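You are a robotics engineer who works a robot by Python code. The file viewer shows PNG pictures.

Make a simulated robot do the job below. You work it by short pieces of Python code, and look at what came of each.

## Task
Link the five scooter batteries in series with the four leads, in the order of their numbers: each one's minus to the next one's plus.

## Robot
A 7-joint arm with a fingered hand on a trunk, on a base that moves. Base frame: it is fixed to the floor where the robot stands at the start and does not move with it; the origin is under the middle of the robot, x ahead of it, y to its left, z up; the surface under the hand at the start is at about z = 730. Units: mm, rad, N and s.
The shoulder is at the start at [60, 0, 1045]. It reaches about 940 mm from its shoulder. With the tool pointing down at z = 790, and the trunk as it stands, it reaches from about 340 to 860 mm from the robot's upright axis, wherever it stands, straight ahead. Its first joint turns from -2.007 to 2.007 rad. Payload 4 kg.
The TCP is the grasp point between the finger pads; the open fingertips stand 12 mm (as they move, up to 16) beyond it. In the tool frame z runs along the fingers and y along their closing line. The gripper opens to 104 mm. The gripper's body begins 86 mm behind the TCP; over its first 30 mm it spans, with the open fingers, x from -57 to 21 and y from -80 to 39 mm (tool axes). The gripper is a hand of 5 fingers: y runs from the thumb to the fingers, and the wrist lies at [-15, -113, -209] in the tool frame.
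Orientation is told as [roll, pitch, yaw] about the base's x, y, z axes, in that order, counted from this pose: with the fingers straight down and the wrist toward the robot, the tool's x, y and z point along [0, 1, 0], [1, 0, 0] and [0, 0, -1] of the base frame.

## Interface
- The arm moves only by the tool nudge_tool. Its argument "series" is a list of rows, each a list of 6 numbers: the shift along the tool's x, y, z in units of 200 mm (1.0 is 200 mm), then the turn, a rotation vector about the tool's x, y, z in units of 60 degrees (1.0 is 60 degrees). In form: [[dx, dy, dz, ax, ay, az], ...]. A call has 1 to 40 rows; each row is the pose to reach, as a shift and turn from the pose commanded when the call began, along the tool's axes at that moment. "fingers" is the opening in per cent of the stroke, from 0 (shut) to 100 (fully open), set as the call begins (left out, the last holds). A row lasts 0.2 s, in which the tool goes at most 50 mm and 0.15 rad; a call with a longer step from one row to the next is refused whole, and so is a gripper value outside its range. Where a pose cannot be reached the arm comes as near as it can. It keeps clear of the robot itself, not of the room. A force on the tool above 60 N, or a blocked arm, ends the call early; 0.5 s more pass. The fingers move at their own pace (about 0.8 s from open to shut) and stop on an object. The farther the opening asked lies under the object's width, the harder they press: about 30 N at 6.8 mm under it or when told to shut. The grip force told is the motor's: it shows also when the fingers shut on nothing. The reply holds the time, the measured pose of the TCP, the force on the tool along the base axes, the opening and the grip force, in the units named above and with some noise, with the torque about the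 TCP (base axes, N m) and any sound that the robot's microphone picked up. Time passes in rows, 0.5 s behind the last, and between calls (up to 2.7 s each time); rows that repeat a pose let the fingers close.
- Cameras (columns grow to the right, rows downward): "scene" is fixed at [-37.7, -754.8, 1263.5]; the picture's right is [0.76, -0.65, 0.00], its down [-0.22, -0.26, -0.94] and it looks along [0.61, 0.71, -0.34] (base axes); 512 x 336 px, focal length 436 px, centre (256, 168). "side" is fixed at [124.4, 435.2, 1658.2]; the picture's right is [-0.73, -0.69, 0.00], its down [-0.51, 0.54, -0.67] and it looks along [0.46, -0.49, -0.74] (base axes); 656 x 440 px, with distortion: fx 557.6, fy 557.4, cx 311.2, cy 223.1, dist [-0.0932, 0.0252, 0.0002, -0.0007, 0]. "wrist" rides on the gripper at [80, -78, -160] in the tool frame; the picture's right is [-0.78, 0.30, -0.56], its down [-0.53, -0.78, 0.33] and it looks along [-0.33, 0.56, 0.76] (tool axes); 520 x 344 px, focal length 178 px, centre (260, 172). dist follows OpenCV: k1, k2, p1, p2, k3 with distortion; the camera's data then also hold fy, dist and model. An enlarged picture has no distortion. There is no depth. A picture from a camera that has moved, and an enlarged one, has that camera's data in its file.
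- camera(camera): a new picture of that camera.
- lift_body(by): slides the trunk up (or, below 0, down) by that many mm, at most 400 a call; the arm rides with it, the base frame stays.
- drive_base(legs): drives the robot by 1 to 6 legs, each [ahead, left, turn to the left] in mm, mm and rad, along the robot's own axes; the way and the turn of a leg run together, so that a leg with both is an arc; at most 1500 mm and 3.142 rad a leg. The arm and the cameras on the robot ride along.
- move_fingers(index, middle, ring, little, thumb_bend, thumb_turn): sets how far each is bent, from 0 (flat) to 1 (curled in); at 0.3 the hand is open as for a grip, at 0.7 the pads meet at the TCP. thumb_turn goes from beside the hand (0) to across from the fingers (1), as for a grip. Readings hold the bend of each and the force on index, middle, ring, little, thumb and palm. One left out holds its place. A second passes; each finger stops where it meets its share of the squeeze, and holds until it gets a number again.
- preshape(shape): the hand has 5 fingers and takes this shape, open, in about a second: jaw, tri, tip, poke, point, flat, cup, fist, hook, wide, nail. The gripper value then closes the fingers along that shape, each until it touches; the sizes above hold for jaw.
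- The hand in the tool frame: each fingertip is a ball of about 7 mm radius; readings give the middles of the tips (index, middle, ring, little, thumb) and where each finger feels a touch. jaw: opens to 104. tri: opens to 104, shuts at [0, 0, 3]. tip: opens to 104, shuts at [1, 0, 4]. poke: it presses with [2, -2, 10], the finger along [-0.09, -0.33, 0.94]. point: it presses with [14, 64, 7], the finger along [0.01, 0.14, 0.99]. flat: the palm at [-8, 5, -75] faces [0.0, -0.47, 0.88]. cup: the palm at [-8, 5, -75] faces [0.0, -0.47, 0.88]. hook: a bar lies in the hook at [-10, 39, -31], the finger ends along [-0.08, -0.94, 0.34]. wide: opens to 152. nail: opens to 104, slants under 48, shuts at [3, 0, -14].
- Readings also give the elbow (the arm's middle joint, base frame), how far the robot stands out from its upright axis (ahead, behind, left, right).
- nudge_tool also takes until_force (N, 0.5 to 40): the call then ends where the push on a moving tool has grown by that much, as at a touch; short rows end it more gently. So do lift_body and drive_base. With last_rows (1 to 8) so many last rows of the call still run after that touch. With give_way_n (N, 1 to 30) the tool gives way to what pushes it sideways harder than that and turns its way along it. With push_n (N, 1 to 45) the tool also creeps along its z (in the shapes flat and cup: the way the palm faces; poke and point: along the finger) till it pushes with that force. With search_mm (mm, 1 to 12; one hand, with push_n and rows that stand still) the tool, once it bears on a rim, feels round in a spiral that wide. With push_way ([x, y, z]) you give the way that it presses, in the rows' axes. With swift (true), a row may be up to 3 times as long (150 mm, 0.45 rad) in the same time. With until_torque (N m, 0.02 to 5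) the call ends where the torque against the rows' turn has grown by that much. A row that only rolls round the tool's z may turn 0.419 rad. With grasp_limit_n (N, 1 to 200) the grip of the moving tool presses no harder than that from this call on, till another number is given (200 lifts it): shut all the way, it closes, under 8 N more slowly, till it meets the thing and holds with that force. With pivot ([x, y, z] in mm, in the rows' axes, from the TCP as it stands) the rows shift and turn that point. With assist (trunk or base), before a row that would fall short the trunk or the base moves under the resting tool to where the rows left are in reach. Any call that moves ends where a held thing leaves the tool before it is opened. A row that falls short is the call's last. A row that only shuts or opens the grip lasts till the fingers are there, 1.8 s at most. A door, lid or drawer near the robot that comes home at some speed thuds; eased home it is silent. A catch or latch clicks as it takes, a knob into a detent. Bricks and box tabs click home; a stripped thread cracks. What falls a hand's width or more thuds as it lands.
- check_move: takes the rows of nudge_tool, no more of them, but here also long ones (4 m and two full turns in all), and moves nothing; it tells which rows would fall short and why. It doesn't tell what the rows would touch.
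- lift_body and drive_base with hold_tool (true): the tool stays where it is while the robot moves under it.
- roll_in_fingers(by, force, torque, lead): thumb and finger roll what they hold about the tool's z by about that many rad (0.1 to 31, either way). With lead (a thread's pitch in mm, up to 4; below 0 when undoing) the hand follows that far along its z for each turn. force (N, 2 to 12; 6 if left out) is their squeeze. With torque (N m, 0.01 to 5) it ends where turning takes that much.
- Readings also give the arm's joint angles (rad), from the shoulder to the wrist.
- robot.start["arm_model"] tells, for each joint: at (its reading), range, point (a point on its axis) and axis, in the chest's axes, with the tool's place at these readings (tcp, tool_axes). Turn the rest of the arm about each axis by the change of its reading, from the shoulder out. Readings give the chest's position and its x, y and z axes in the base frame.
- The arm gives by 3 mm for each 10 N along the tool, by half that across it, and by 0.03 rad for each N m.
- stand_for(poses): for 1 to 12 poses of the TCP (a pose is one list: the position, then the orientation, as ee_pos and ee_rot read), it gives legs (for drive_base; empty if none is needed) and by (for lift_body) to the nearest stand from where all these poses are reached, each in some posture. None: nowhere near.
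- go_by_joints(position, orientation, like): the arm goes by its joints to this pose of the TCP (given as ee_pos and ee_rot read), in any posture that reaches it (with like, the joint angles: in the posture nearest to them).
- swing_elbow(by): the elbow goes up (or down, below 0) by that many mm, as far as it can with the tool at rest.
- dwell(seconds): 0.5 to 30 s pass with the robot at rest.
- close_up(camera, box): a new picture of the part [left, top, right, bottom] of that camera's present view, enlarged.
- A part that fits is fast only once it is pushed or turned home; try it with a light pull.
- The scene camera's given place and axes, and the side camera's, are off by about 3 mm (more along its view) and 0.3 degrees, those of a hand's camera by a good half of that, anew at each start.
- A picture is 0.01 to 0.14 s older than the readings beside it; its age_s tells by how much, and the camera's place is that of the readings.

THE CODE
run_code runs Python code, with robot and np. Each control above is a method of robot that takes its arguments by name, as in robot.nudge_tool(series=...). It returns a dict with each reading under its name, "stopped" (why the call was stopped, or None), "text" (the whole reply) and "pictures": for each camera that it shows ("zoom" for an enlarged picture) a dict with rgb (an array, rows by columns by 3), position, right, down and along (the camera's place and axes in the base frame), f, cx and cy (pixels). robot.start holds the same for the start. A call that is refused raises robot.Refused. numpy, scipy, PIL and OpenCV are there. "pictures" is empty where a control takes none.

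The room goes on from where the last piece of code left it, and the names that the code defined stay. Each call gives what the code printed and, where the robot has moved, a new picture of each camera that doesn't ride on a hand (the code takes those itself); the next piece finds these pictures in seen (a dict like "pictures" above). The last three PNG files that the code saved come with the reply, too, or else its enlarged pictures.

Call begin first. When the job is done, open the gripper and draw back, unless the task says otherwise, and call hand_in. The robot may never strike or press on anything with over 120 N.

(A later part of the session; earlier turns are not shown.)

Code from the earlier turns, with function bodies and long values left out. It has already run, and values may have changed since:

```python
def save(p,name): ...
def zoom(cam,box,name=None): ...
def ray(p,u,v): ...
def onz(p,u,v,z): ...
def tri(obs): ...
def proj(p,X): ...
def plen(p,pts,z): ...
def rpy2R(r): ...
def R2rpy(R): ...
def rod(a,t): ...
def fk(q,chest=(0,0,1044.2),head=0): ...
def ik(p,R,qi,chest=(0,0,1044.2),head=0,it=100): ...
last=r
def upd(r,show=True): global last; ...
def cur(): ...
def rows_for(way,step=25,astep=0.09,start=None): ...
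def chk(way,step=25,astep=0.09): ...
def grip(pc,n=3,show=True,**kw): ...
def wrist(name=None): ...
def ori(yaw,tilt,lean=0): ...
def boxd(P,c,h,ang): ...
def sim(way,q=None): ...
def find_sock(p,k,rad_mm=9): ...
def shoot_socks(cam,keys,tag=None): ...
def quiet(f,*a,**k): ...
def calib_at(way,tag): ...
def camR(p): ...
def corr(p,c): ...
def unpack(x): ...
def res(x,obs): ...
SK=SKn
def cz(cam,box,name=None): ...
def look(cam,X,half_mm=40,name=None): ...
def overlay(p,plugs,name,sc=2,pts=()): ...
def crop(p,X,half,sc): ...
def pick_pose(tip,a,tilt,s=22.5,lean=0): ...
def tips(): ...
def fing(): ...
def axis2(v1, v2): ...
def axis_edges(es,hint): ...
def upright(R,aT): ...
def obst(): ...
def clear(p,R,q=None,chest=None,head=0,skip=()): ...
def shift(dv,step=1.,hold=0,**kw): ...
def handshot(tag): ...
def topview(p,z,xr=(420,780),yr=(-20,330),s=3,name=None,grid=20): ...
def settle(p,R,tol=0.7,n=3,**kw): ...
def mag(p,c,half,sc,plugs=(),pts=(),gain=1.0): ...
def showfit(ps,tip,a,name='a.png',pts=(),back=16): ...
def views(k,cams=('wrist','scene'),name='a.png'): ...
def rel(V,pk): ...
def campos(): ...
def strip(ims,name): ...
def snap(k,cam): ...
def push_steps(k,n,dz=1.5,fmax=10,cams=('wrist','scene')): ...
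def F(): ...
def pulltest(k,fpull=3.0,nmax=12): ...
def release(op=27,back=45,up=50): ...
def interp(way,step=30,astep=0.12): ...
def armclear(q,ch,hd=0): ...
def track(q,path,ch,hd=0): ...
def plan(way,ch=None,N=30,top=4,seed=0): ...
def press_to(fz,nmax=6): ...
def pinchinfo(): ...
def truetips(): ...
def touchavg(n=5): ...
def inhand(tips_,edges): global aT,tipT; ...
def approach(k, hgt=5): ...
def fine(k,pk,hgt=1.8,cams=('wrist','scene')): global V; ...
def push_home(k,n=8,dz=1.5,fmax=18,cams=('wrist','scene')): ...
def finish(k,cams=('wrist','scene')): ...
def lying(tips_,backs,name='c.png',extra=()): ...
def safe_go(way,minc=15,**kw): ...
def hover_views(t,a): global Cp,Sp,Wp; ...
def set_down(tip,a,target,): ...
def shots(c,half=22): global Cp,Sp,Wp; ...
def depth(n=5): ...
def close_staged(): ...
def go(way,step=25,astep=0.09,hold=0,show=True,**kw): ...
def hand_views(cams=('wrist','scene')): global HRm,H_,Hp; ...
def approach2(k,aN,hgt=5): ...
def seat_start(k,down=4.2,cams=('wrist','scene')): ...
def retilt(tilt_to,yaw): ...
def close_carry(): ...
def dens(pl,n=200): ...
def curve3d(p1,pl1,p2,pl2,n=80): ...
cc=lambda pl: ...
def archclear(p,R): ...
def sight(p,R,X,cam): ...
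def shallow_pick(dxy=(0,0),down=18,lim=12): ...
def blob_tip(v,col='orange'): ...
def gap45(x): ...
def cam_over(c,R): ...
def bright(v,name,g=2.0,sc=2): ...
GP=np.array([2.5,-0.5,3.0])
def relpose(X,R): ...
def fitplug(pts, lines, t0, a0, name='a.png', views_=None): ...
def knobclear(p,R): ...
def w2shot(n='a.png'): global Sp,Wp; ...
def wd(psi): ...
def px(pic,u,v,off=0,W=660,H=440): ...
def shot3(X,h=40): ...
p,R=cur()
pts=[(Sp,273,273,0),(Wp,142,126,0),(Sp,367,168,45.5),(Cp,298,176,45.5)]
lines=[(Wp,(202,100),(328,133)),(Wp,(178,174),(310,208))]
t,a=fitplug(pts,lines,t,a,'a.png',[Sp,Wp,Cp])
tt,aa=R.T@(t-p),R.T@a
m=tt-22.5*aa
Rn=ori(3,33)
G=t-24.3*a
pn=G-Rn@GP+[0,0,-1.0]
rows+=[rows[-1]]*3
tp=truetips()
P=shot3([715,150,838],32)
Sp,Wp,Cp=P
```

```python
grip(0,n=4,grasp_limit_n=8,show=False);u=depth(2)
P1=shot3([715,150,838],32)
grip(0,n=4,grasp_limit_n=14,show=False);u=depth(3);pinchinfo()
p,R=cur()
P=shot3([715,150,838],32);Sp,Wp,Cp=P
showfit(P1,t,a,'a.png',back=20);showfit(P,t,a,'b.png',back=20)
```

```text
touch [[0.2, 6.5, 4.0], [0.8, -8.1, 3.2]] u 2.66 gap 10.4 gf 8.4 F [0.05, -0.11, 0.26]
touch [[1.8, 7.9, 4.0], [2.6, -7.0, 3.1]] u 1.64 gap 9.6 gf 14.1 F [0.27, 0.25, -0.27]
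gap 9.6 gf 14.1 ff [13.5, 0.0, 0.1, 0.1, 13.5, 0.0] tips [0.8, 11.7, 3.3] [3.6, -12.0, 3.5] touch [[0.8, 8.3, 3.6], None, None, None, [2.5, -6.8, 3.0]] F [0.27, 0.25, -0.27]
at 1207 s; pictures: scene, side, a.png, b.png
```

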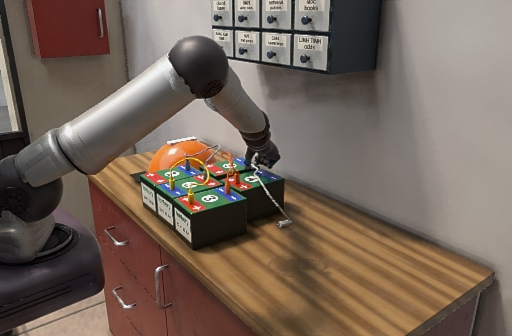

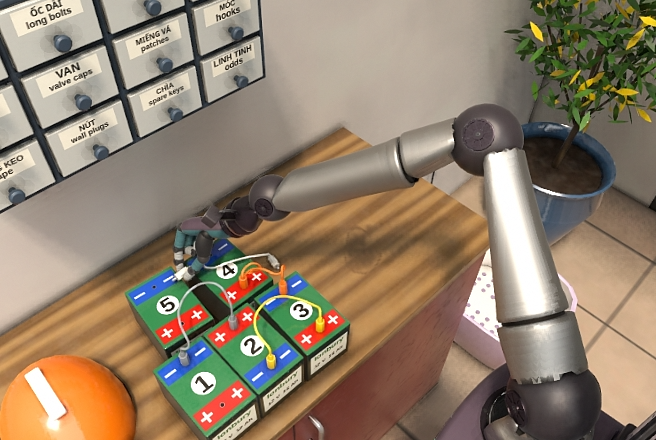

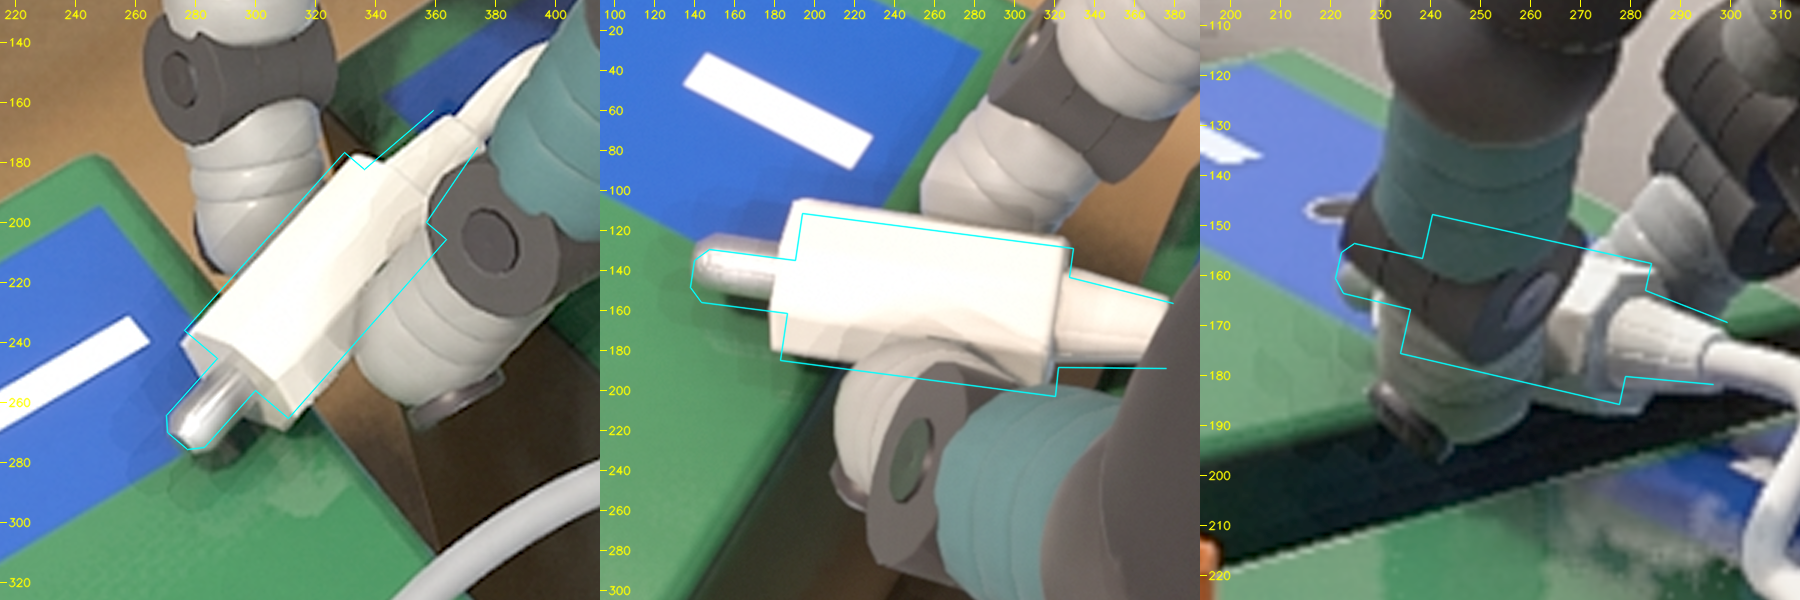

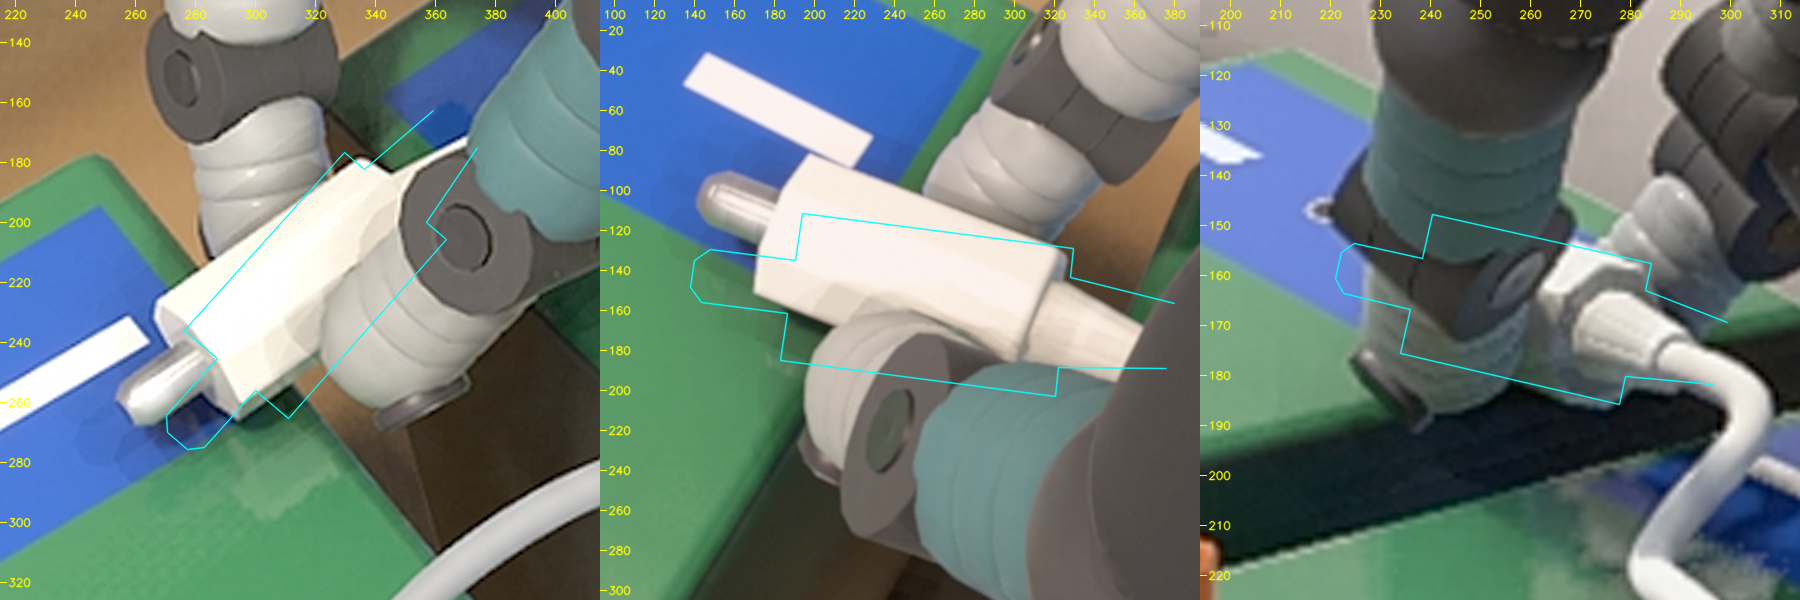

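```python
shift([0,0,10],step=2,hold=2,show=False);u=depth(2);pinchinfo()
p,R=cur();Hp,HRm=p,R
H_=shot3(p+[0,8,-2],30);Sp,Wp,Cp=H_
tipT=np.array([21.5,-1,14]);aT=np.array([.85,0,.52])
showfit(H_,p+R@tipT,R@aT,'a.png',back=20)
```

```text
touch [[2.8, 7.4, 4.2], [2.6, -6.6, 3.0]] u 1.42 gap 9.0 gf 14.3 F [0.26, 0.03, 0.37]
gap 9.0 gf 14.3 ff [13.4, 0.0, 0.0, 0.0, 13.3, 0.0] tips [4.3, 12.3, 4.5] [1.8, -11.5, 3.4] touch [[2.5, 6.9, 4.2], None, None, None, [2.6, -6.5, 3.3]] F [0.26, 0.03, 0.37]
at 1210 s; pictures: scene, side, a.png
```

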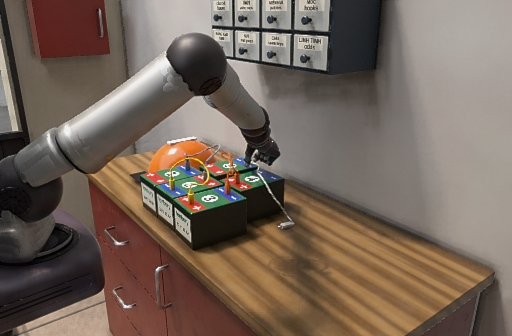

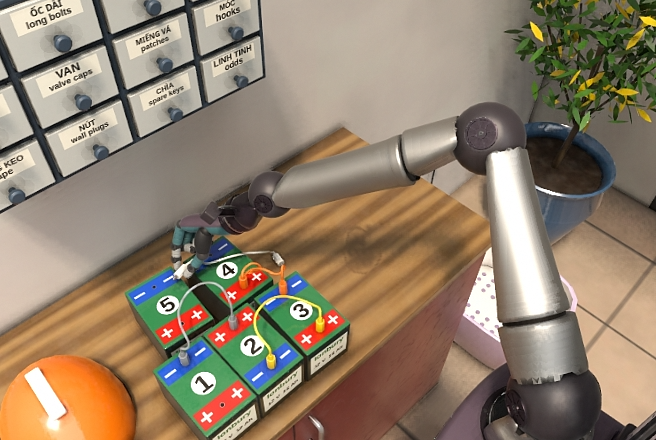

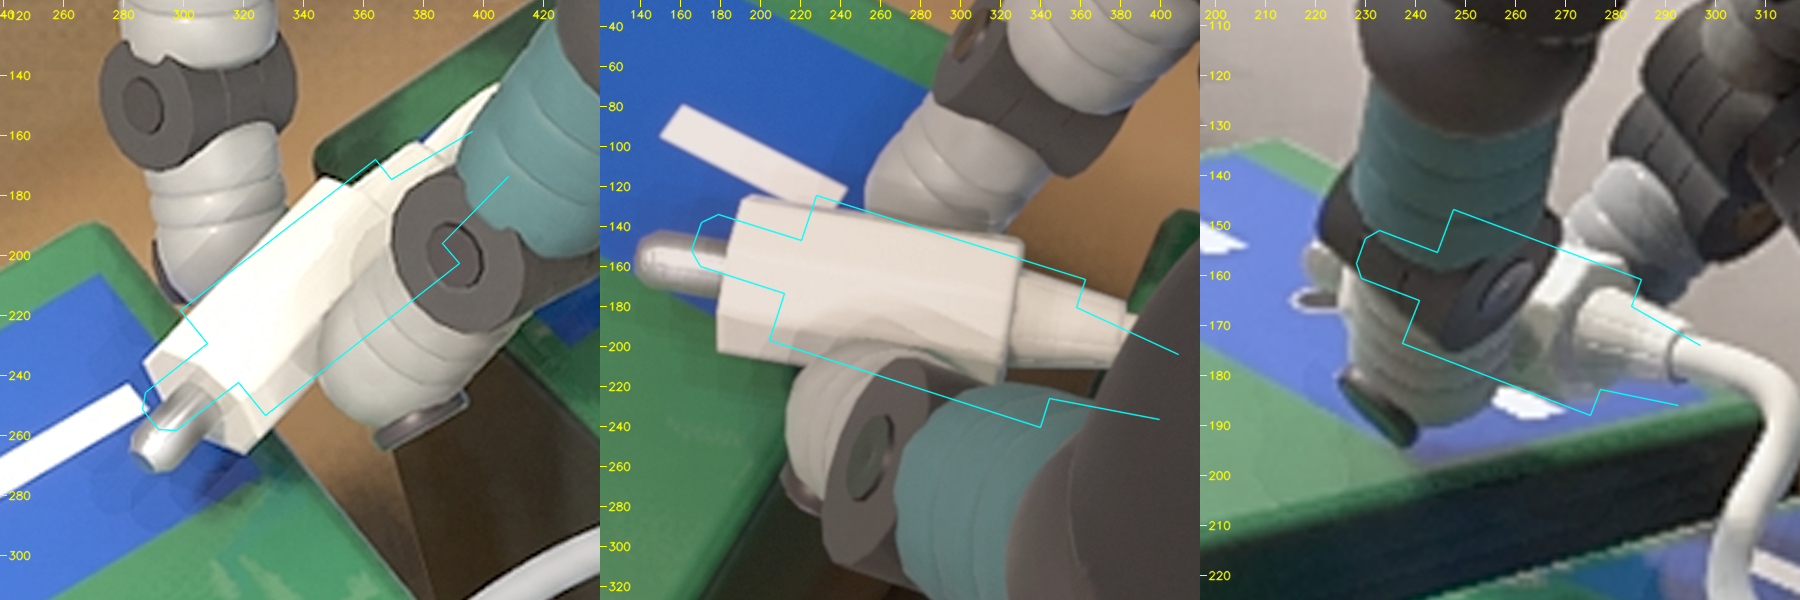

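```python
pts=[(Sp,287,269,0),(Wp,137,156,0),(Cp,218,156,0),(Wp,380,193,45.5),(Cp,293,176.5,45.5)]
lines=[(Wp,(195,125),(331,147)),(Wp,(178,202),(320,219)),(Sp,(287,234),(345,175))]
t,a=fitplug(pts,lines,p+R@tipT,R@aT,'a.png',[Sp,Wp,Cp])
tipT,aT=R.T@(t-p),R.T@a
print(tipT,aT,'mid tool',tipT-22.5*aT, 'at 25',tipT-25*aT);u=depth(2);pinchinfo()
```

```text
tip [712.19 176.29 846.96] a [-0.24  0.97  0.04] res [-0.2  0.4 -0.2 -0.  -0.1 -0.  -0.3  0.4  0.5  0.2 -0.4  0.1  0.2 -0.3 -0.3  0.8 -1.6  0.7]
[25.16 -4.89 16.42] [ 0.85 -0.18  0.5 ] mid tool [ 6.05 -0.82  5.26] at 25 [ 3.93 -0.36  4.02]
touch [[2.9, 8.2, 4.2], [2.6, -6.7, 2.8]] u 1.31 gap 9.0 gf 14.8 F [0.04, 0.04, -0.32]
gap 9.0 gf 14.8 ff [13.5, 0.0, 0.0, 0.0, 13.3, 0.1] tips [4.3, 12.3, 4.5] [1.8, -11.5, 3.4] touch [[2.9, 8.3, 4.5], None, None, None, [2.6, -6.9, 2.4]] F [0.04, 0.04, -0.32]
at 1211 s; pictures: scene, side, a.png
```

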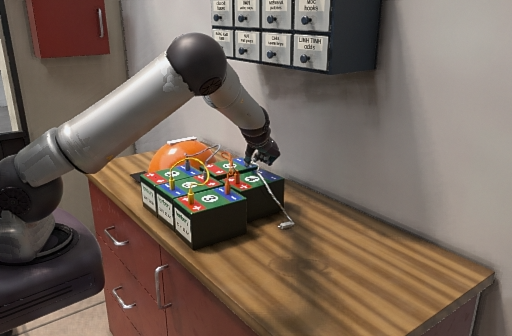

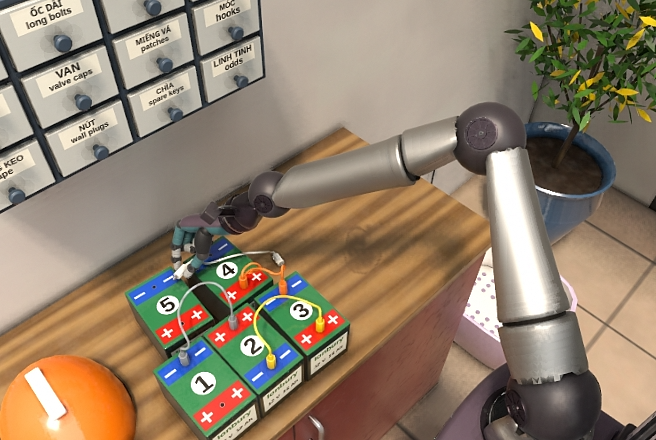

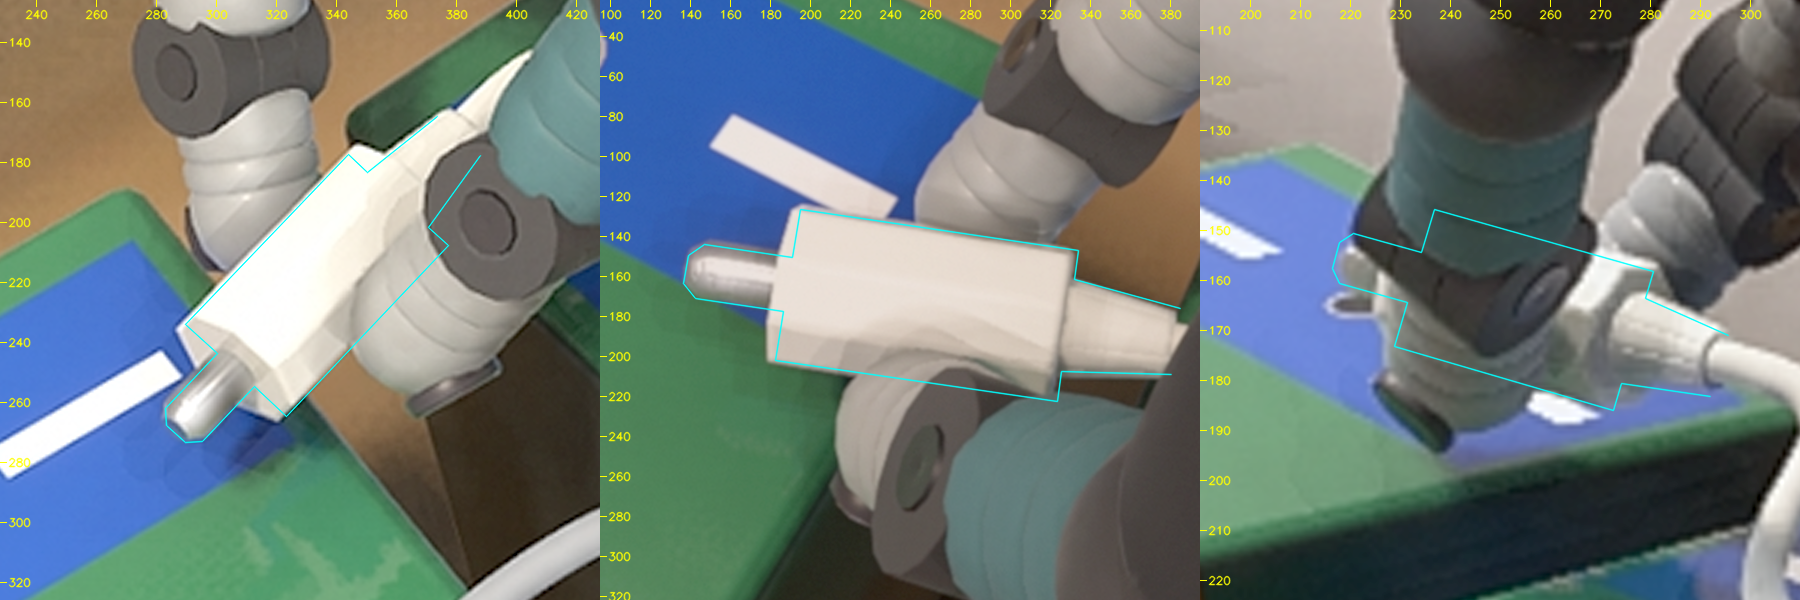

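```python
for psi in (-25,-15,-7,0,10):
    for (tT,aa_) in ((tipT,aT),(np.array([25.5,-1,16.5]),np.array([.86,0,.51]))):
        Ri=upright(ori(psi,-55),aa_);pin=SK['5+']-Ri@tT
        print(psi,pin.round(1),'hover',clear(pin+[0,0,6],Ri),'seated',clear(pin-[0,0,10],Ri),archclear(pin+[0,0,6],Ri),archclear(pin-[0,0,10],Ri),'cam',(pin-[0,0,10]+Ri@[80,-78,-160]).round(0))
```

```text
-25 [639.5 218.7 858.7] hover (-16.9, 'helmet') seated (-31.8, 'helmet') {'gray': 11, 'yellow': 129, 'orange': 114} {'gray': 16, 'yellow': 135, 'orange': 117} cam [642. 414. 846.]
-25 [640.8 217.7 858.7] hover (-1.7, 'helmet') seated (-16.9, 'helmet') {'gray': 10, 'yellow': 129, 'orange': 114} {'gray': 19, 'yellow': 134, 'orange': 117} cam [646. 412. 861.]
-15 [639.2 218.7 858.7] hover (-2.4, 'helmet') seated (-15.7, 'helmet') {'gray': 6, 'yellow': 127, 'orange': 117} {'gray': 14, 'yellow': 133, 'orange': 119} cam [608. 411. 846.]
-15 [640.7 217.9 858.7] hover (10.5, 'helmet') seated (-3.5, 'helmet') {'gray': 6, 'yellow': 127, 'orange': 116} {'gray': 16, 'yellow': 133, 'orange': 119} cam [612. 410. 861.]
-7 [638.9 218.6 858.7] hover (6.3, 'plug1-') seated (2.6, 'helmet') {'gray': 3, 'yellow': 126, 'orange': 118} {'gray': 12, 'yellow': 131, 'orange': 121} cam [581. 405. 846.]
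-7 [640.5 218.1 858.7] hover (14.3, 'plug1-') seated (11.6, 'plug1-') {'gray': 2, 'yellow': 126, 'orange': 118} {'gray': 13, 'yellow': 132, 'orange': 120} cam [585. 405. 861.]
0 [638.8 218.5 858.7] hover (0.8, 'plug1-') seated (0.1, 'plug1-') {'gray': 1, 'yellow': 123, 'orange': 117} {'gray': 9, 'yellow': 126, 'orange': 120} cam [559. 396. 846.]
0 [640.4 218.2 858.7] hover (9.2, 'plug1-') seated (6.0, 'plug1-') {'gray': 0, 'yellow': 124, 'orange': 116} {'gray': 9, 'yellow': 129, 'orange': 119} cam [562. 397. 861.]
10 [638.5 218.4 858.7] hover (-5.6, 'plug1-') seated (-7.0, 'plug1-') {'gray': -5, 'yellow': 113, 'orange': 115} {'gray': 0, 'yellow': 114, 'orange': 117} cam [529. 380. 846.]
10 [640.2 218.4 858.7] hover (3.5, 'plug1-') seated (-1.1, 'plug1-') {'gray': -3, 'yellow': 117, 'orange': 114} {'gray': 1, 'yellow': 119, 'orange': 117} cam [532. 381. 861.]
at 1211 s; pictures: none, as the robot has not moved
```

```python
Ri=upright(ori(-8,-55),aT)
way=[(np.array([698,160,878.]),ori(-4,0)),(np.array([685,190,886.]),ori(-6,-35))]
w=sim(way+[(np.array([674,208,879.]),Ri),(np.array([665,214,870.]),Ri)])
go(way,step=8,astep=0.09,until_force=5)
pinchinfo();print(last['joint angles'])
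```

```text
sim: clear (3.8, 'helmet') err 0.0001 q [-0.78  1.08 -0.11  1.06 -1.19  1.45  1.03]
t 1214.7 pos [685.7, 190.4, 886.6] rot [-0.608, 0.004, -0.108] F [0.2, -0.3, -0.8] gap 9.2 gf 13.9 stop None
gap 9.2 gf 13.9 ff [13.6, 0.0, 0.1, 0.0, 13.7, 0.0] tips [4.3, 12.3, 4.5] [3.8, -12.1, 3.4] touch [[4.6, 7.9, 3.8], None, None, None, [3.7, -7.5, 3.1]] F None
[-0.513, 0.815, 0.096, 1.215, -1.031, 1.134, 0.951]
at 1215 s; pictures: scene, side
```

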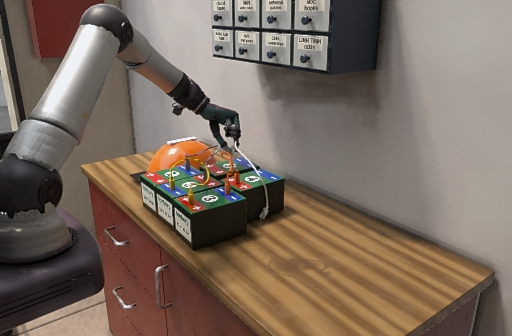

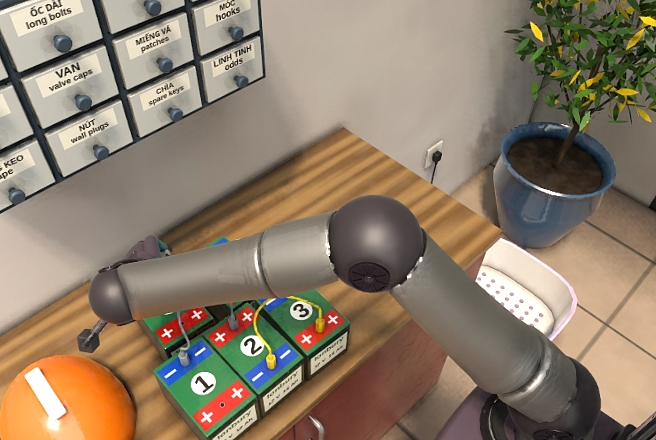

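```python
Ri=ori(-8,-57)
go([(np.array([674,208,879.]),Ri),(np.array([666,214,872.]),Ri)],step=6,astep=0.08,until_force=4,hold=2)
pinchinfo();print(last['joint angles'])
tipT=np.array([25.5,-1,16.5]);aT=np.array([.86,0,.51])
H_=hand_views(('wrist','scene','side'))
```

```text
t 1217.0 pos [666.3, 214.3, 872.7] rot [-0.995, -0.003, -0.138] F [-0.4, 0.3, -0.2] gap 9.2 gf 14.3 stop None
gap 9.2 gf 14.3 ff [13.7, 0.0, 0.0, 0.1, 13.5, 0.0] tips [4.3, 12.3, 4.5] [3.0, -11.6, 2.8] touch [[2.3, 8.2, 4.3], None, None, None, [4.4, -7.5, 3.1]] F [-0.16, 0.07, -0.63]
[-0.695, 1.038, -0.002, 1.009, -1.126, 1.45, 0.848]
at 1219 s; pictures: scene, side, a.png
```

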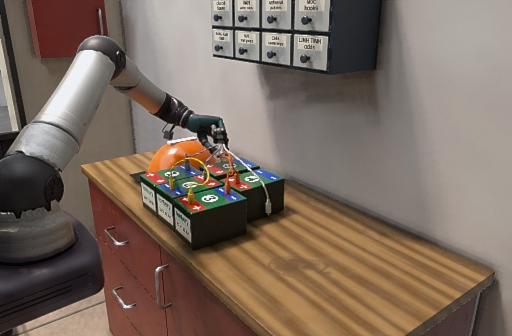

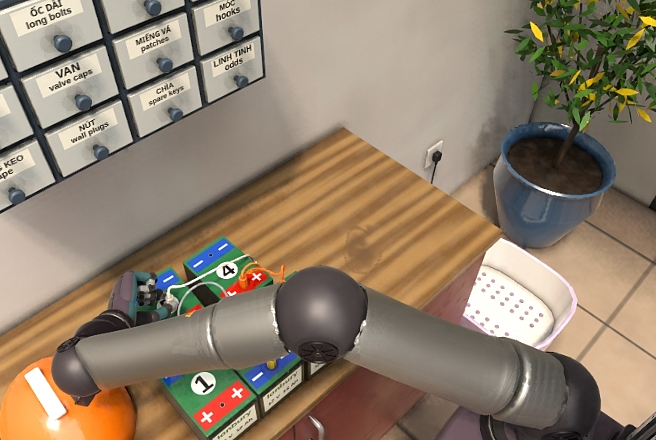

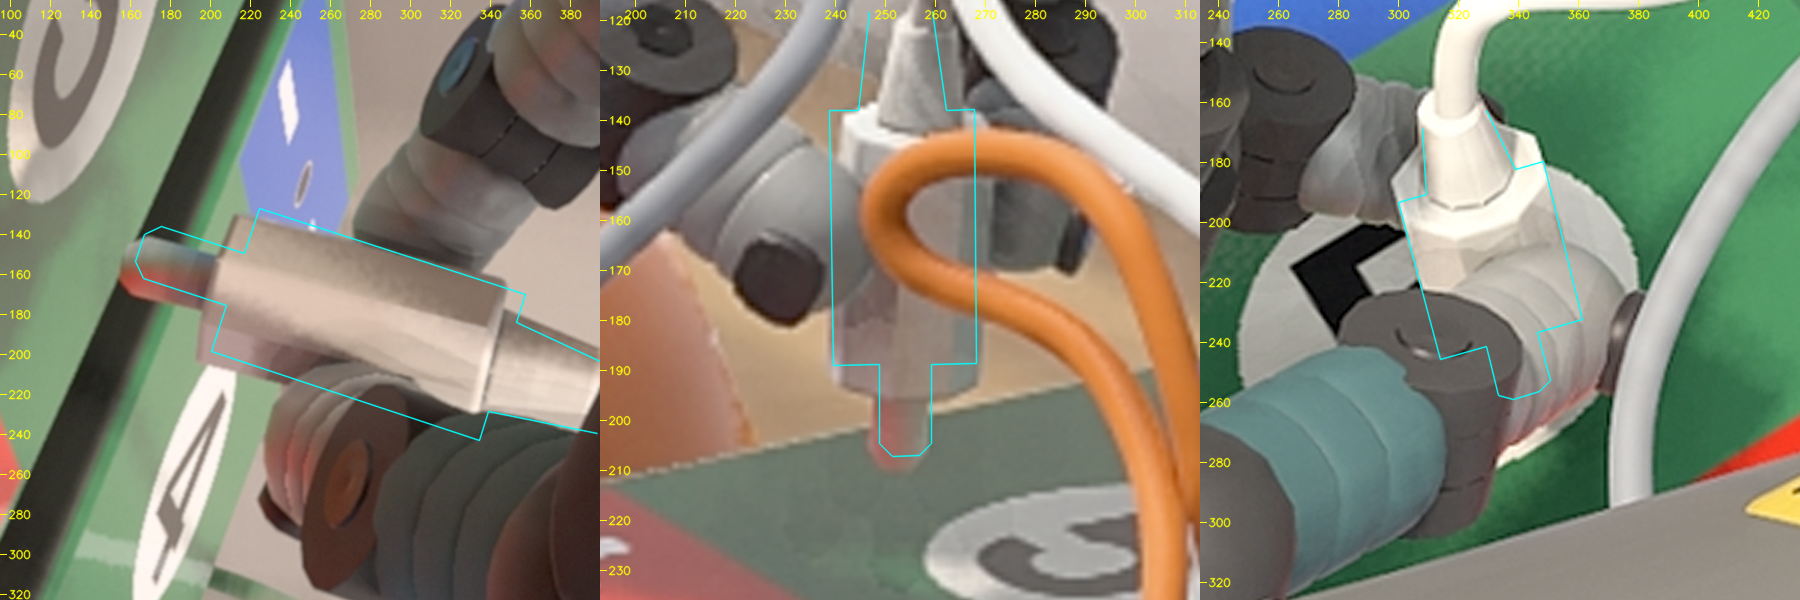

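```python
Wp,Cp,Sp=H_
pts=[(Wp,155,153,0),(Cp,251,210,0),(Cp,255,120.5,45.5),(Sp,317,162,45.5)]
lines=[(Wp,(213,130),(348,163)),(Wp,(193,205),(333,229)),(Cp,(238.5,188),(241,142))]
t,a=fitplug(pts,lines[:1],Hp+HRm@tipT,HRm@aT,'a.png',H_)
tipT,aT=HRm.T@(t-Hp),HRm.T@a;print(tipT,aT,tipT-25*aT)
Ri=upright(HRm,aT);pin=SK['5+']-Ri@tipT
print(pin,'hover',clear(pin+[0,0,6],Ri),'seated',clear(pin-[0,0,10],Ri),archclear(pin+[0,0,6],Ri),archclear(pin-[0,0,10],Ri))
q,e=ik(pin-[0,0,10],Ri,np.array(last['joint angles']),last['chest position'],last['robot x, y, heading'][2]);print(q,e,[j['range'] for j in robot.start['arm_model']['joints']] if 'joints' in robot.start['arm_model'] else '')
```

```text
tip [663.57 214.58 841.28] a [-0.07  0.05 -1.  ] res [-0.2 -0.1  0.2 -0.   0.   0.   0.5 -0.3  0.2 -0.4  0.4 -0.4 -0.1]
[26.29 -2.84 17.18] [ 0.86 -0.08  0.51] [ 4.87 -0.93  4.45]
[640.01 218.31 859.81] hover (12.1, 'plug1-') seated (7.6, 'helmet') {'gray': 2, 'yellow': 126, 'orange': 118} {'gray': 13, 'yellow': 132, 'orange': 120}
[-0.76  1.05 -0.03  1.12 -1.16  1.46  1.  ] 2.431119105278329e-06
at 1219 s; pictures: a.png
```

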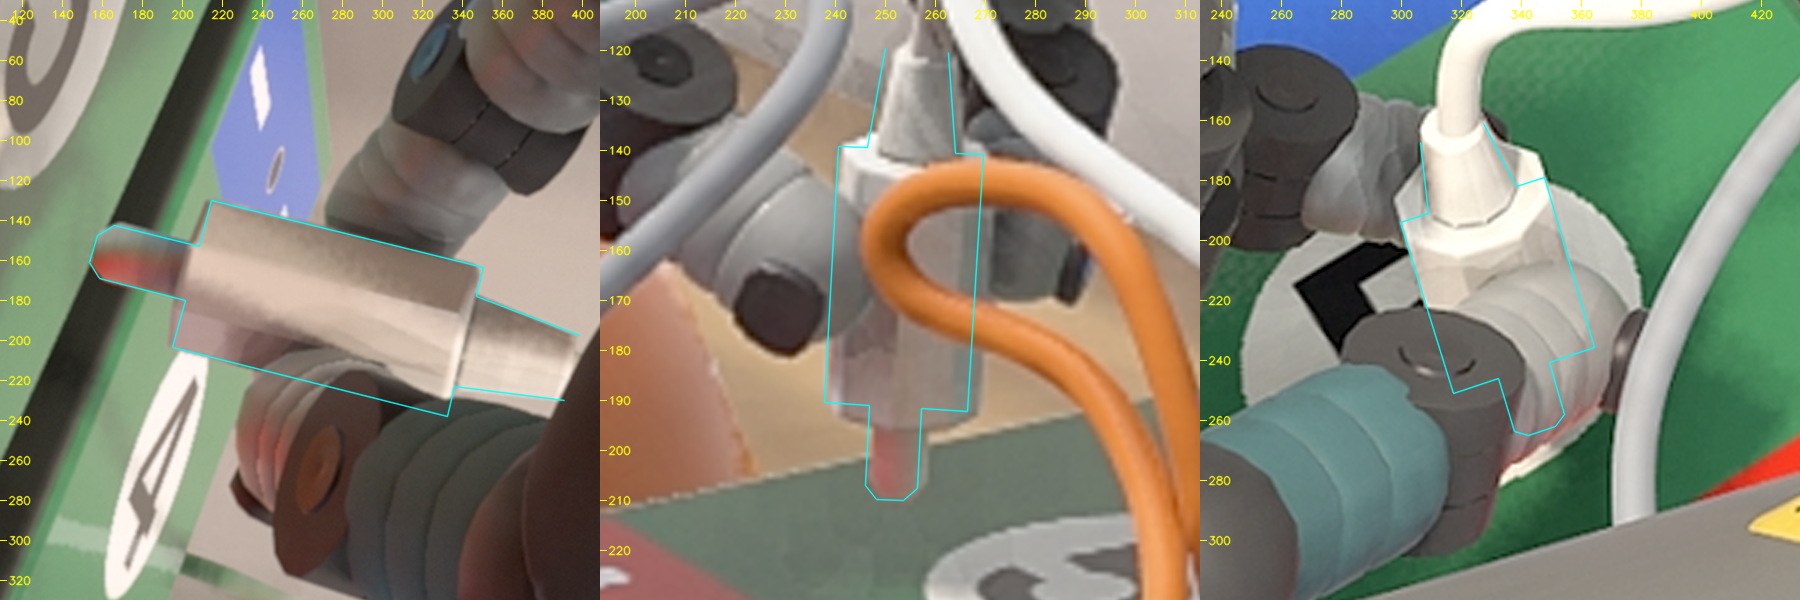

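```python
k='5+'
rows=rows_for([(np.array([Hp[0]-2,pin[1],pin[2]+5]),Ri),(pin+[0,0,5],Ri),(pin-[0,0,14],Ri)],4,0.04,start=(Hp,HRm))
print(robot.check_move(series=rows)['text'])
rows=rows_for([(np.array([Hp[0]-2,pin[1],pin[2]+5]),Ri),(pin+[0,0,5],Ri)],4,0.04,start=(Hp,HRm));rows+=[rows[-1]]*2
upd(robot.nudge_tool(series=rows,until_force=3.0));pinchinfo();print(last['joint angles'])
V=views(k,('wrist','scene','side'))
```

```text
every row is in reach
fingertips at the last pose, as now bent (base frame): [[652.0, 215.0, 840.0], [642.0, 265.0, 882.0], [638.0, 262.0, 899.0], [636.0, 260.0, 912.0], [628.0, 219.0, 840.0]]
t 1221.8 pos [640.2, 217.8, 863.9] rot [-1.034, -0.073, -0.137] F [-0.5, -0.4, -0.2] gap 9.2 gf 13.4 stop None
gap 9.2 gf 13.4 ff [13.7, 0.1, 0.1, 0.0, 13.6, 0.0] tips [4.3, 12.3, 4.5] [3.0, -11.6, 2.8] touch [[2.9, 8.3, 4.2], None, None, None, [3.3, -6.5, 3.5]] F [-0.17, -0.34, -0.37]
[-0.749, 1.026, -0.01, 1.112, -1.176, 1.48, 0.979]
wrist tip [209.26 161.02] sock [187.7  155.23] None
scene tip [256.46 189.31] sock [256.01 197.1 ] [256.3  197.39]
side tip [338.7  235.15] sock [340.   243.87] [361.46 230.6 ]
tip-sock [ 0.08 -0.48  4.09] axis [-0.  0. -1.]
at 1223 s; pictures: scene, side, a.png
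```

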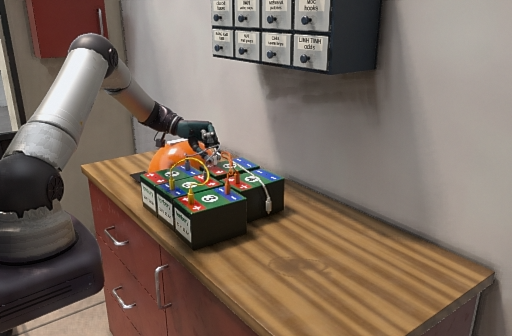

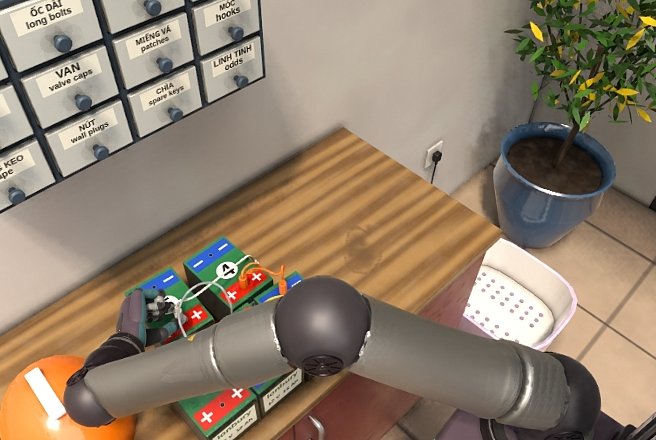

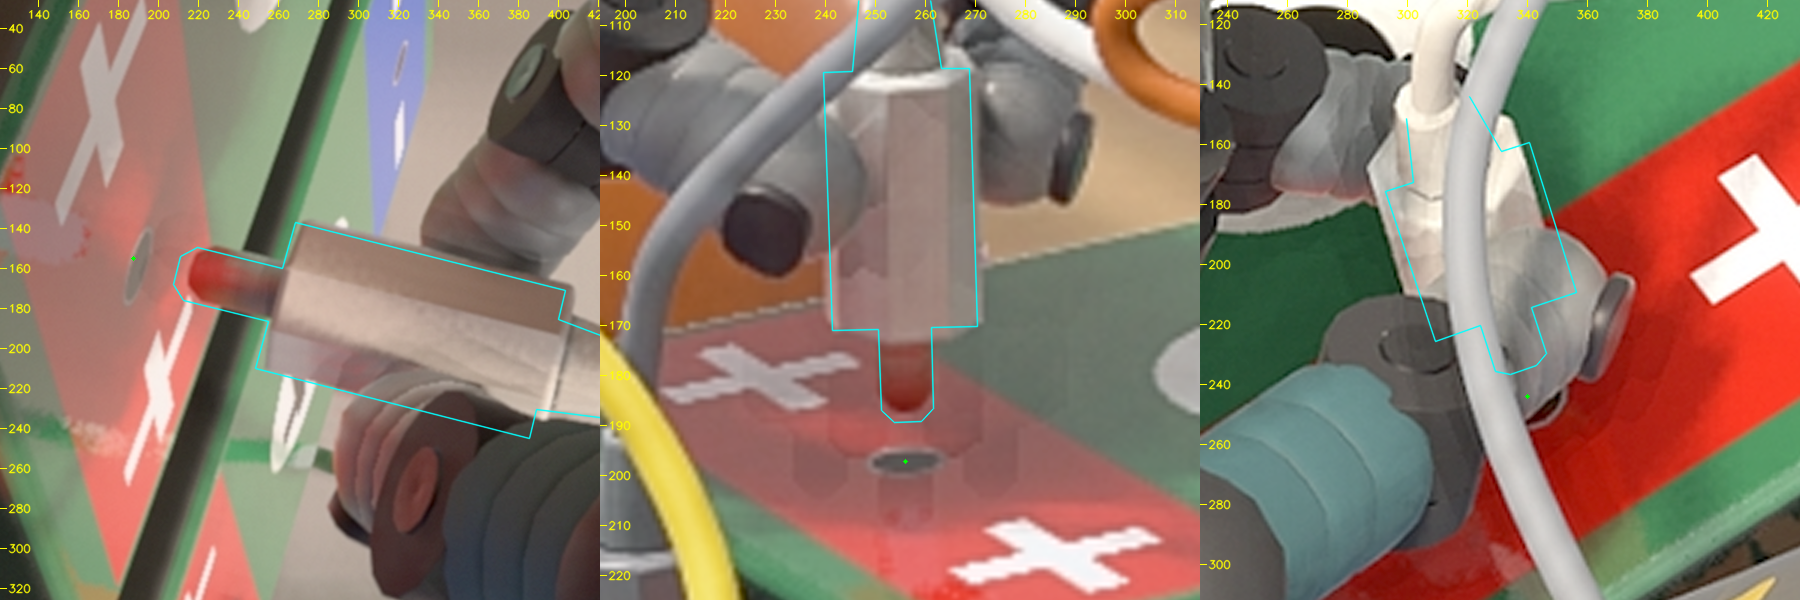

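```python
fine(k,{'wrist':((215,162),(189.7,159)),'scene':((256,187.4),(256.1,197.2))},1.8,('wrist','scene'))
pinchinfo()
```

```text
tip [639.45 216.76 833.43] [0.1, 0.1] sock [638.97 216.28 828.65] [0.07, 0.07] d [0.49 0.48 4.77]
t 1224.3 pos [639.5, 216.5, 860.8] rot [-1.037, -0.072, -0.138] F [0.6, 0.1, -0.5] gap 9.2 gf 14.0 stop None
wrist tip [192.96 161.97] sock [187.85 154.21] None
scene tip [257.09 196.48] sock [256.01 197.1 ] [256.67 197.54]
tip-sock [-0.66 -1.87  1.  ] axis [-0.01 -0.   -1.  ]
gap 9.2 gf 14.0 ff [13.6, 0.0, 0.1, 0.0, 13.6, 0.0] tips [4.3, 12.3, 4.5] [3.0, -11.6, 2.8] touch [[3.0, 8.9, 3.7], None, None, None, [4.5, -7.1, 3.1]] F [0.32, -0.34, 0.08]
at 1224 s; pictures: scene, side, a.png
```

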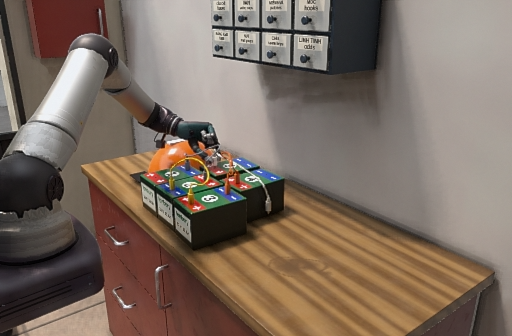

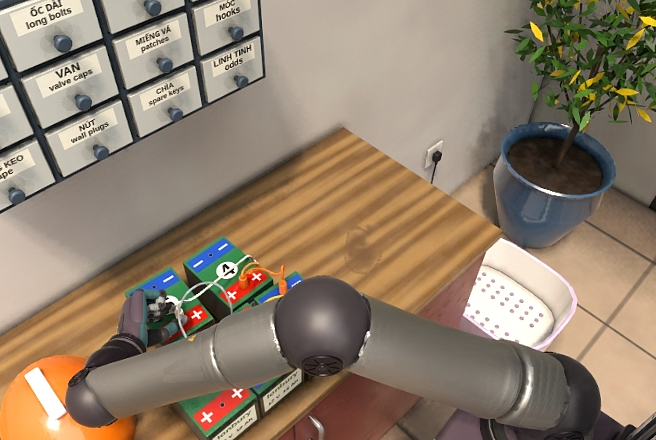

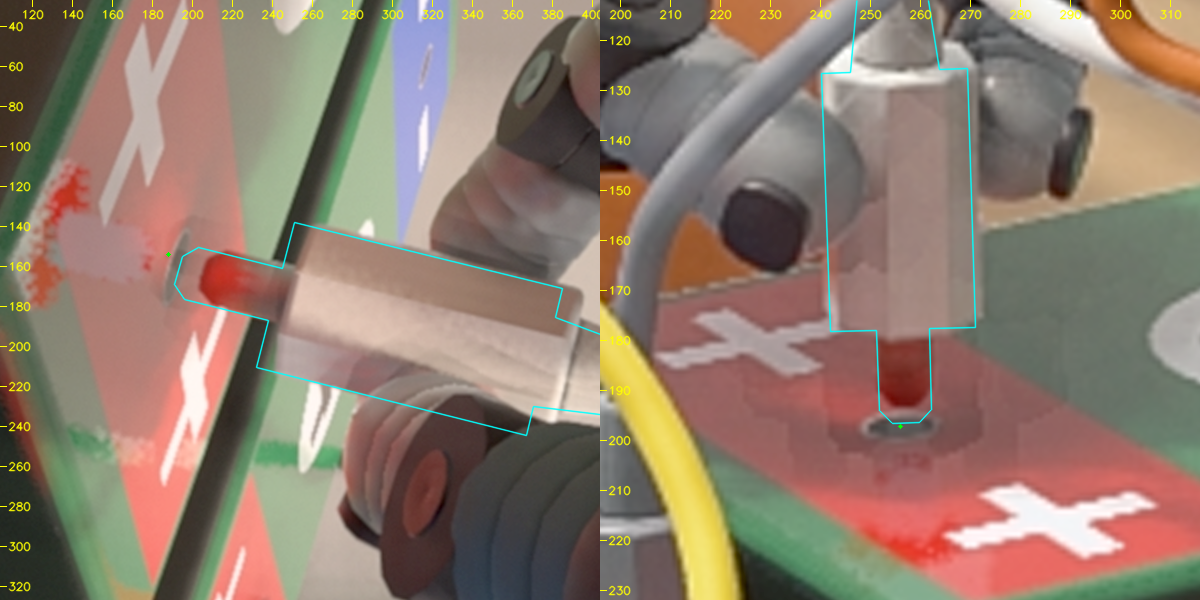

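```python
d=rel(V,{'wrist':((203,164),(193.5,160)),'scene':((256.7,193.5),(255.8,197.4))})
shift([-d[0]*0.8,-d[1]*0.8,0],step=1,hold=2,show=False)
seat_start(k,down=3.7)
```

```text
tip [638.72 215.19 831.06] [0.24, 0.24] sock [638.7  215.87 829.08] [0.44, 0.44] d [ 0.01 -0.68  1.98]
mouth gap 9.2 gf 14.0 ff [13.9, 0.1, 0.0, 0.0, 13.4, 0.0] tips [4.3, 12.3, 4.5] [3.0, -11.6, 2.8] touch [[3.3, 8.4, 3.4], None, None, None, [2.4, -6.0, 3.5]] F [0.75, -0.26, 0.54]
14 gap 9.1 gf 13.7 ff [14.0, 0.1, 0.1, 0.0, 13.5, 0.0] tips [4.3, 12.3, 4.5] [3.0, -11.6, 2.8] touch [[2.4, 8.1, 3.6], None, None, None, [3.3, -7.5, 3.4]] F [0.61, -0.4, 2.11]
30 gap 7.4 gf 30.1 ff [28.2, 0.1, 0.0, 0.1, 30.5, 0.0] tips [1.9, 10.4, 3.4] [1.6, -11.6, 2.8] touch [[0.9, 8.3, 4.1], None, None, None, [1.9, -7.8, 2.6]] F [-0.65, -0.27, 0.78]
push gap 6.8 gf 30.1 ff [29.2, 0.0, 0.0, 0.0, 30.7, 0.0] tips [1.9, 10.4, 3.4] [1.2, -10.7, 2.7] touch [[0.7, 7.8, 4.0], None, None, None, [1.8, -6.7, 2.9]] F [-1.64, 0.48, 1.21]
at 1231 s; pictures: scene, side, b.png
```

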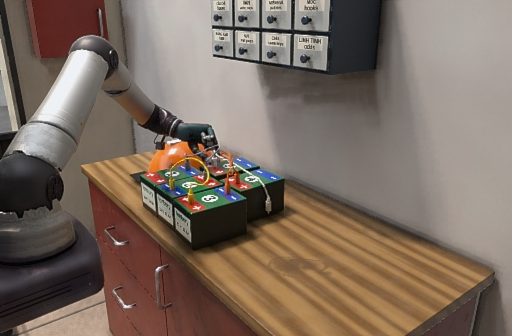

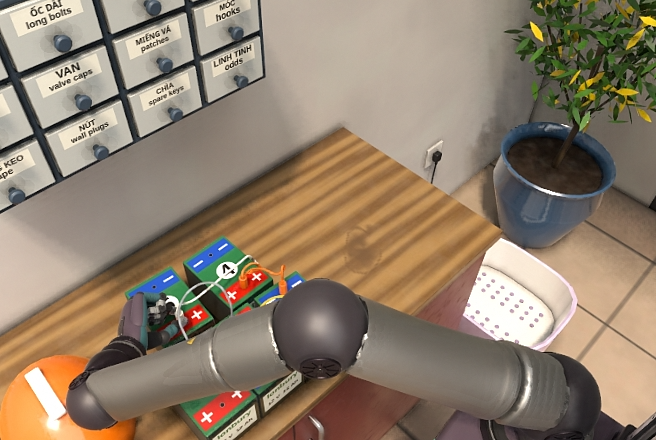

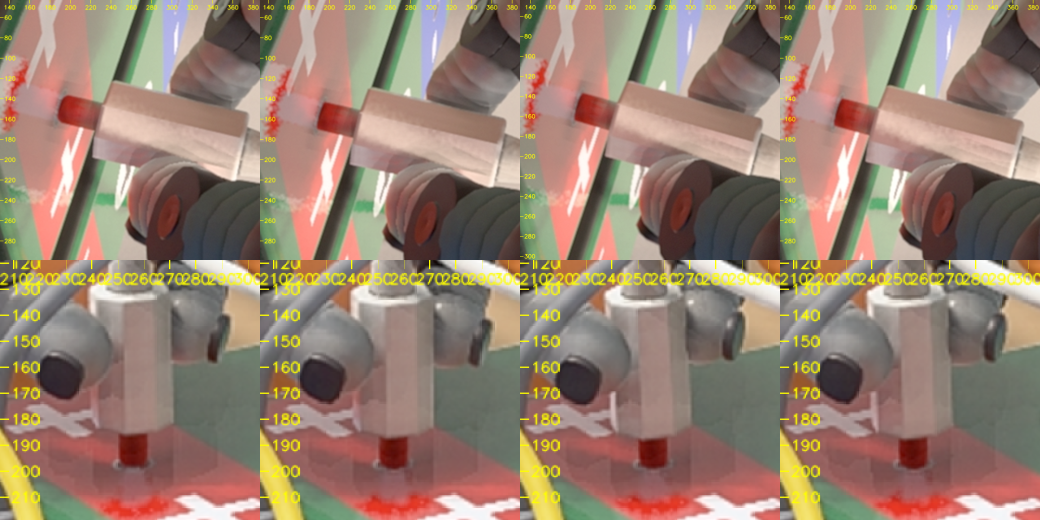

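```python
ok=push_home(k,n=6);print(ok);pinchinfo()
```

```text
0 [640.3, 218.2, 854.2] F [-1.25, 0.98, 3.17] gap 6.8 29.5 None
1 [640.0, 218.0, 852.8] F [-1.17, 0.75, 3.91] gap 6.8 29.9 None
2 [641.7, 218.2, 852.5] F [-0.58, 0.81, 5.91] gap 6.8 30.5 None
3 [640.6, 218.3, 850.8] F [0.06, 0.37, 6.81] gap 6.8 30.6 None
4 [640.6, 219.2, 850.1] F [0.1, 0.69, 8.08] gap 6.9 30.2 None
5 [641.2, 219.6, 849.7] F [0.79, 0.88, 9.8] gap 6.8 29.9 None
False
gap 6.8 gf 29.9 ff [28.6, 0.0, 0.0, 0.0, 28.6, 0.1] tips [1.5, 11.8, 4.3] [-1.0, -10.5, 1.7] touch [[0.1, 8.1, 3.9], None, None, None, [-0.1, -6.5, 3.2]] F [0.79, 0.88, 9.8]
at 1239 s; pictures: scene, side, b.png
```

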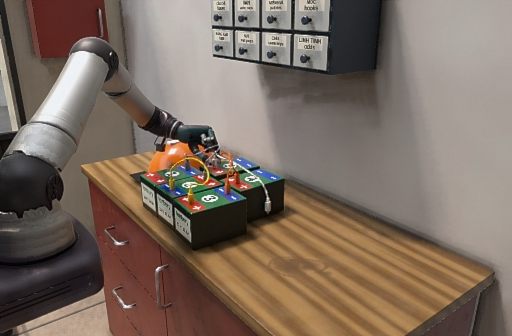

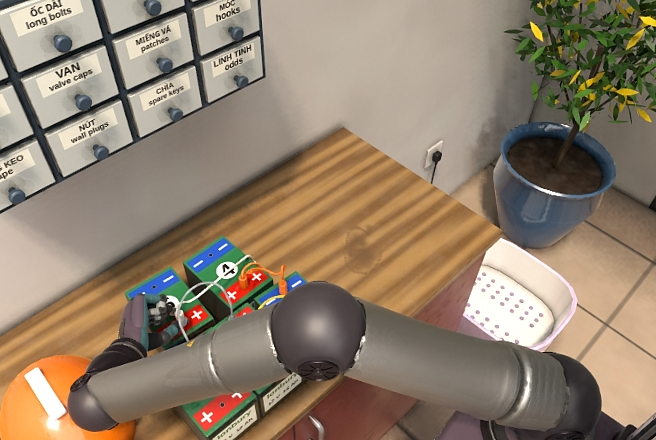

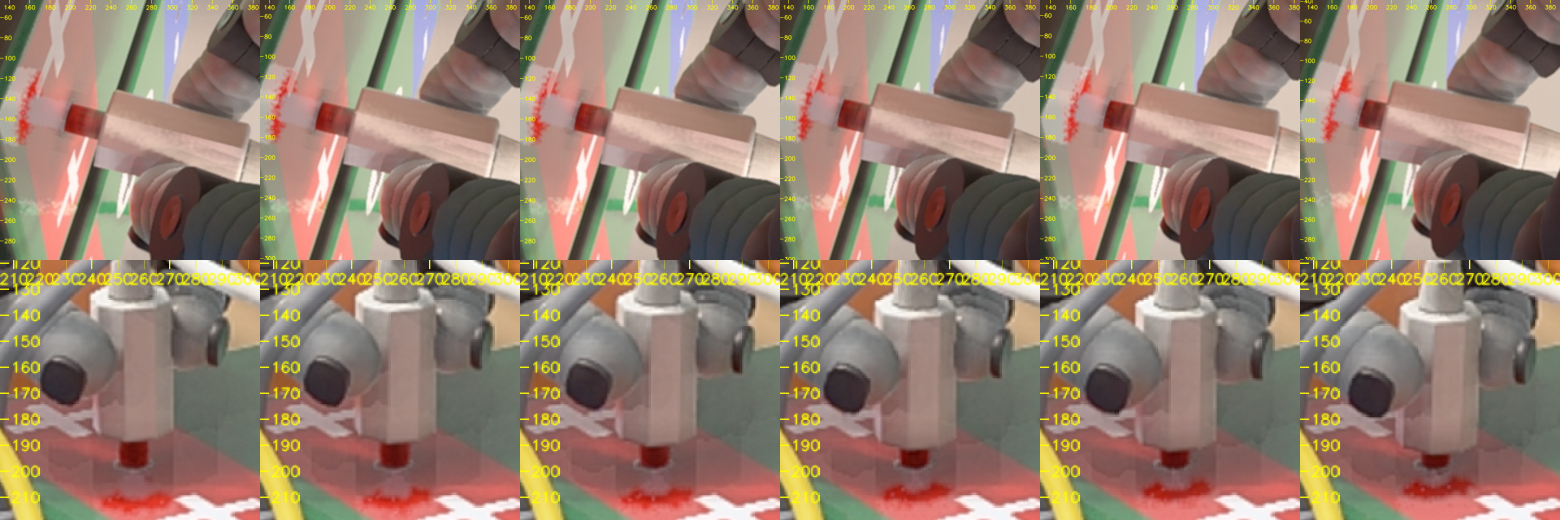

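```python
ok=push_home(k,n=5);print(ok);pinchinfo()
```

```text
0 [641.1, 219.4, 849.5] F [-0.33, 1.01, 11.74] gap 6.9 30.0 None
1 [640.2, 218.6, 848.8] F [-0.2, 0.94, 13.99] gap 7.5 29.5 None
['heard: snap']
2 [641.1, 218.9, 844.8] F [-1.11, 0.8, 11.5] gap 7.2 30.0 None
True
gap 7.2 gf 30.0 ff [28.1, 0.0, 0.1, 0.1, 30.4, 0.0] tips [1.5, 11.8, 4.3] [0.8, -11.5, 1.9] touch [[-0.3, 8.3, 3.1], None, None, None, [1.4, -5.7, 2.9]] F [-1.11, 0.8, 11.5]
at 1242 s; pictures: scene, side, b.png
```

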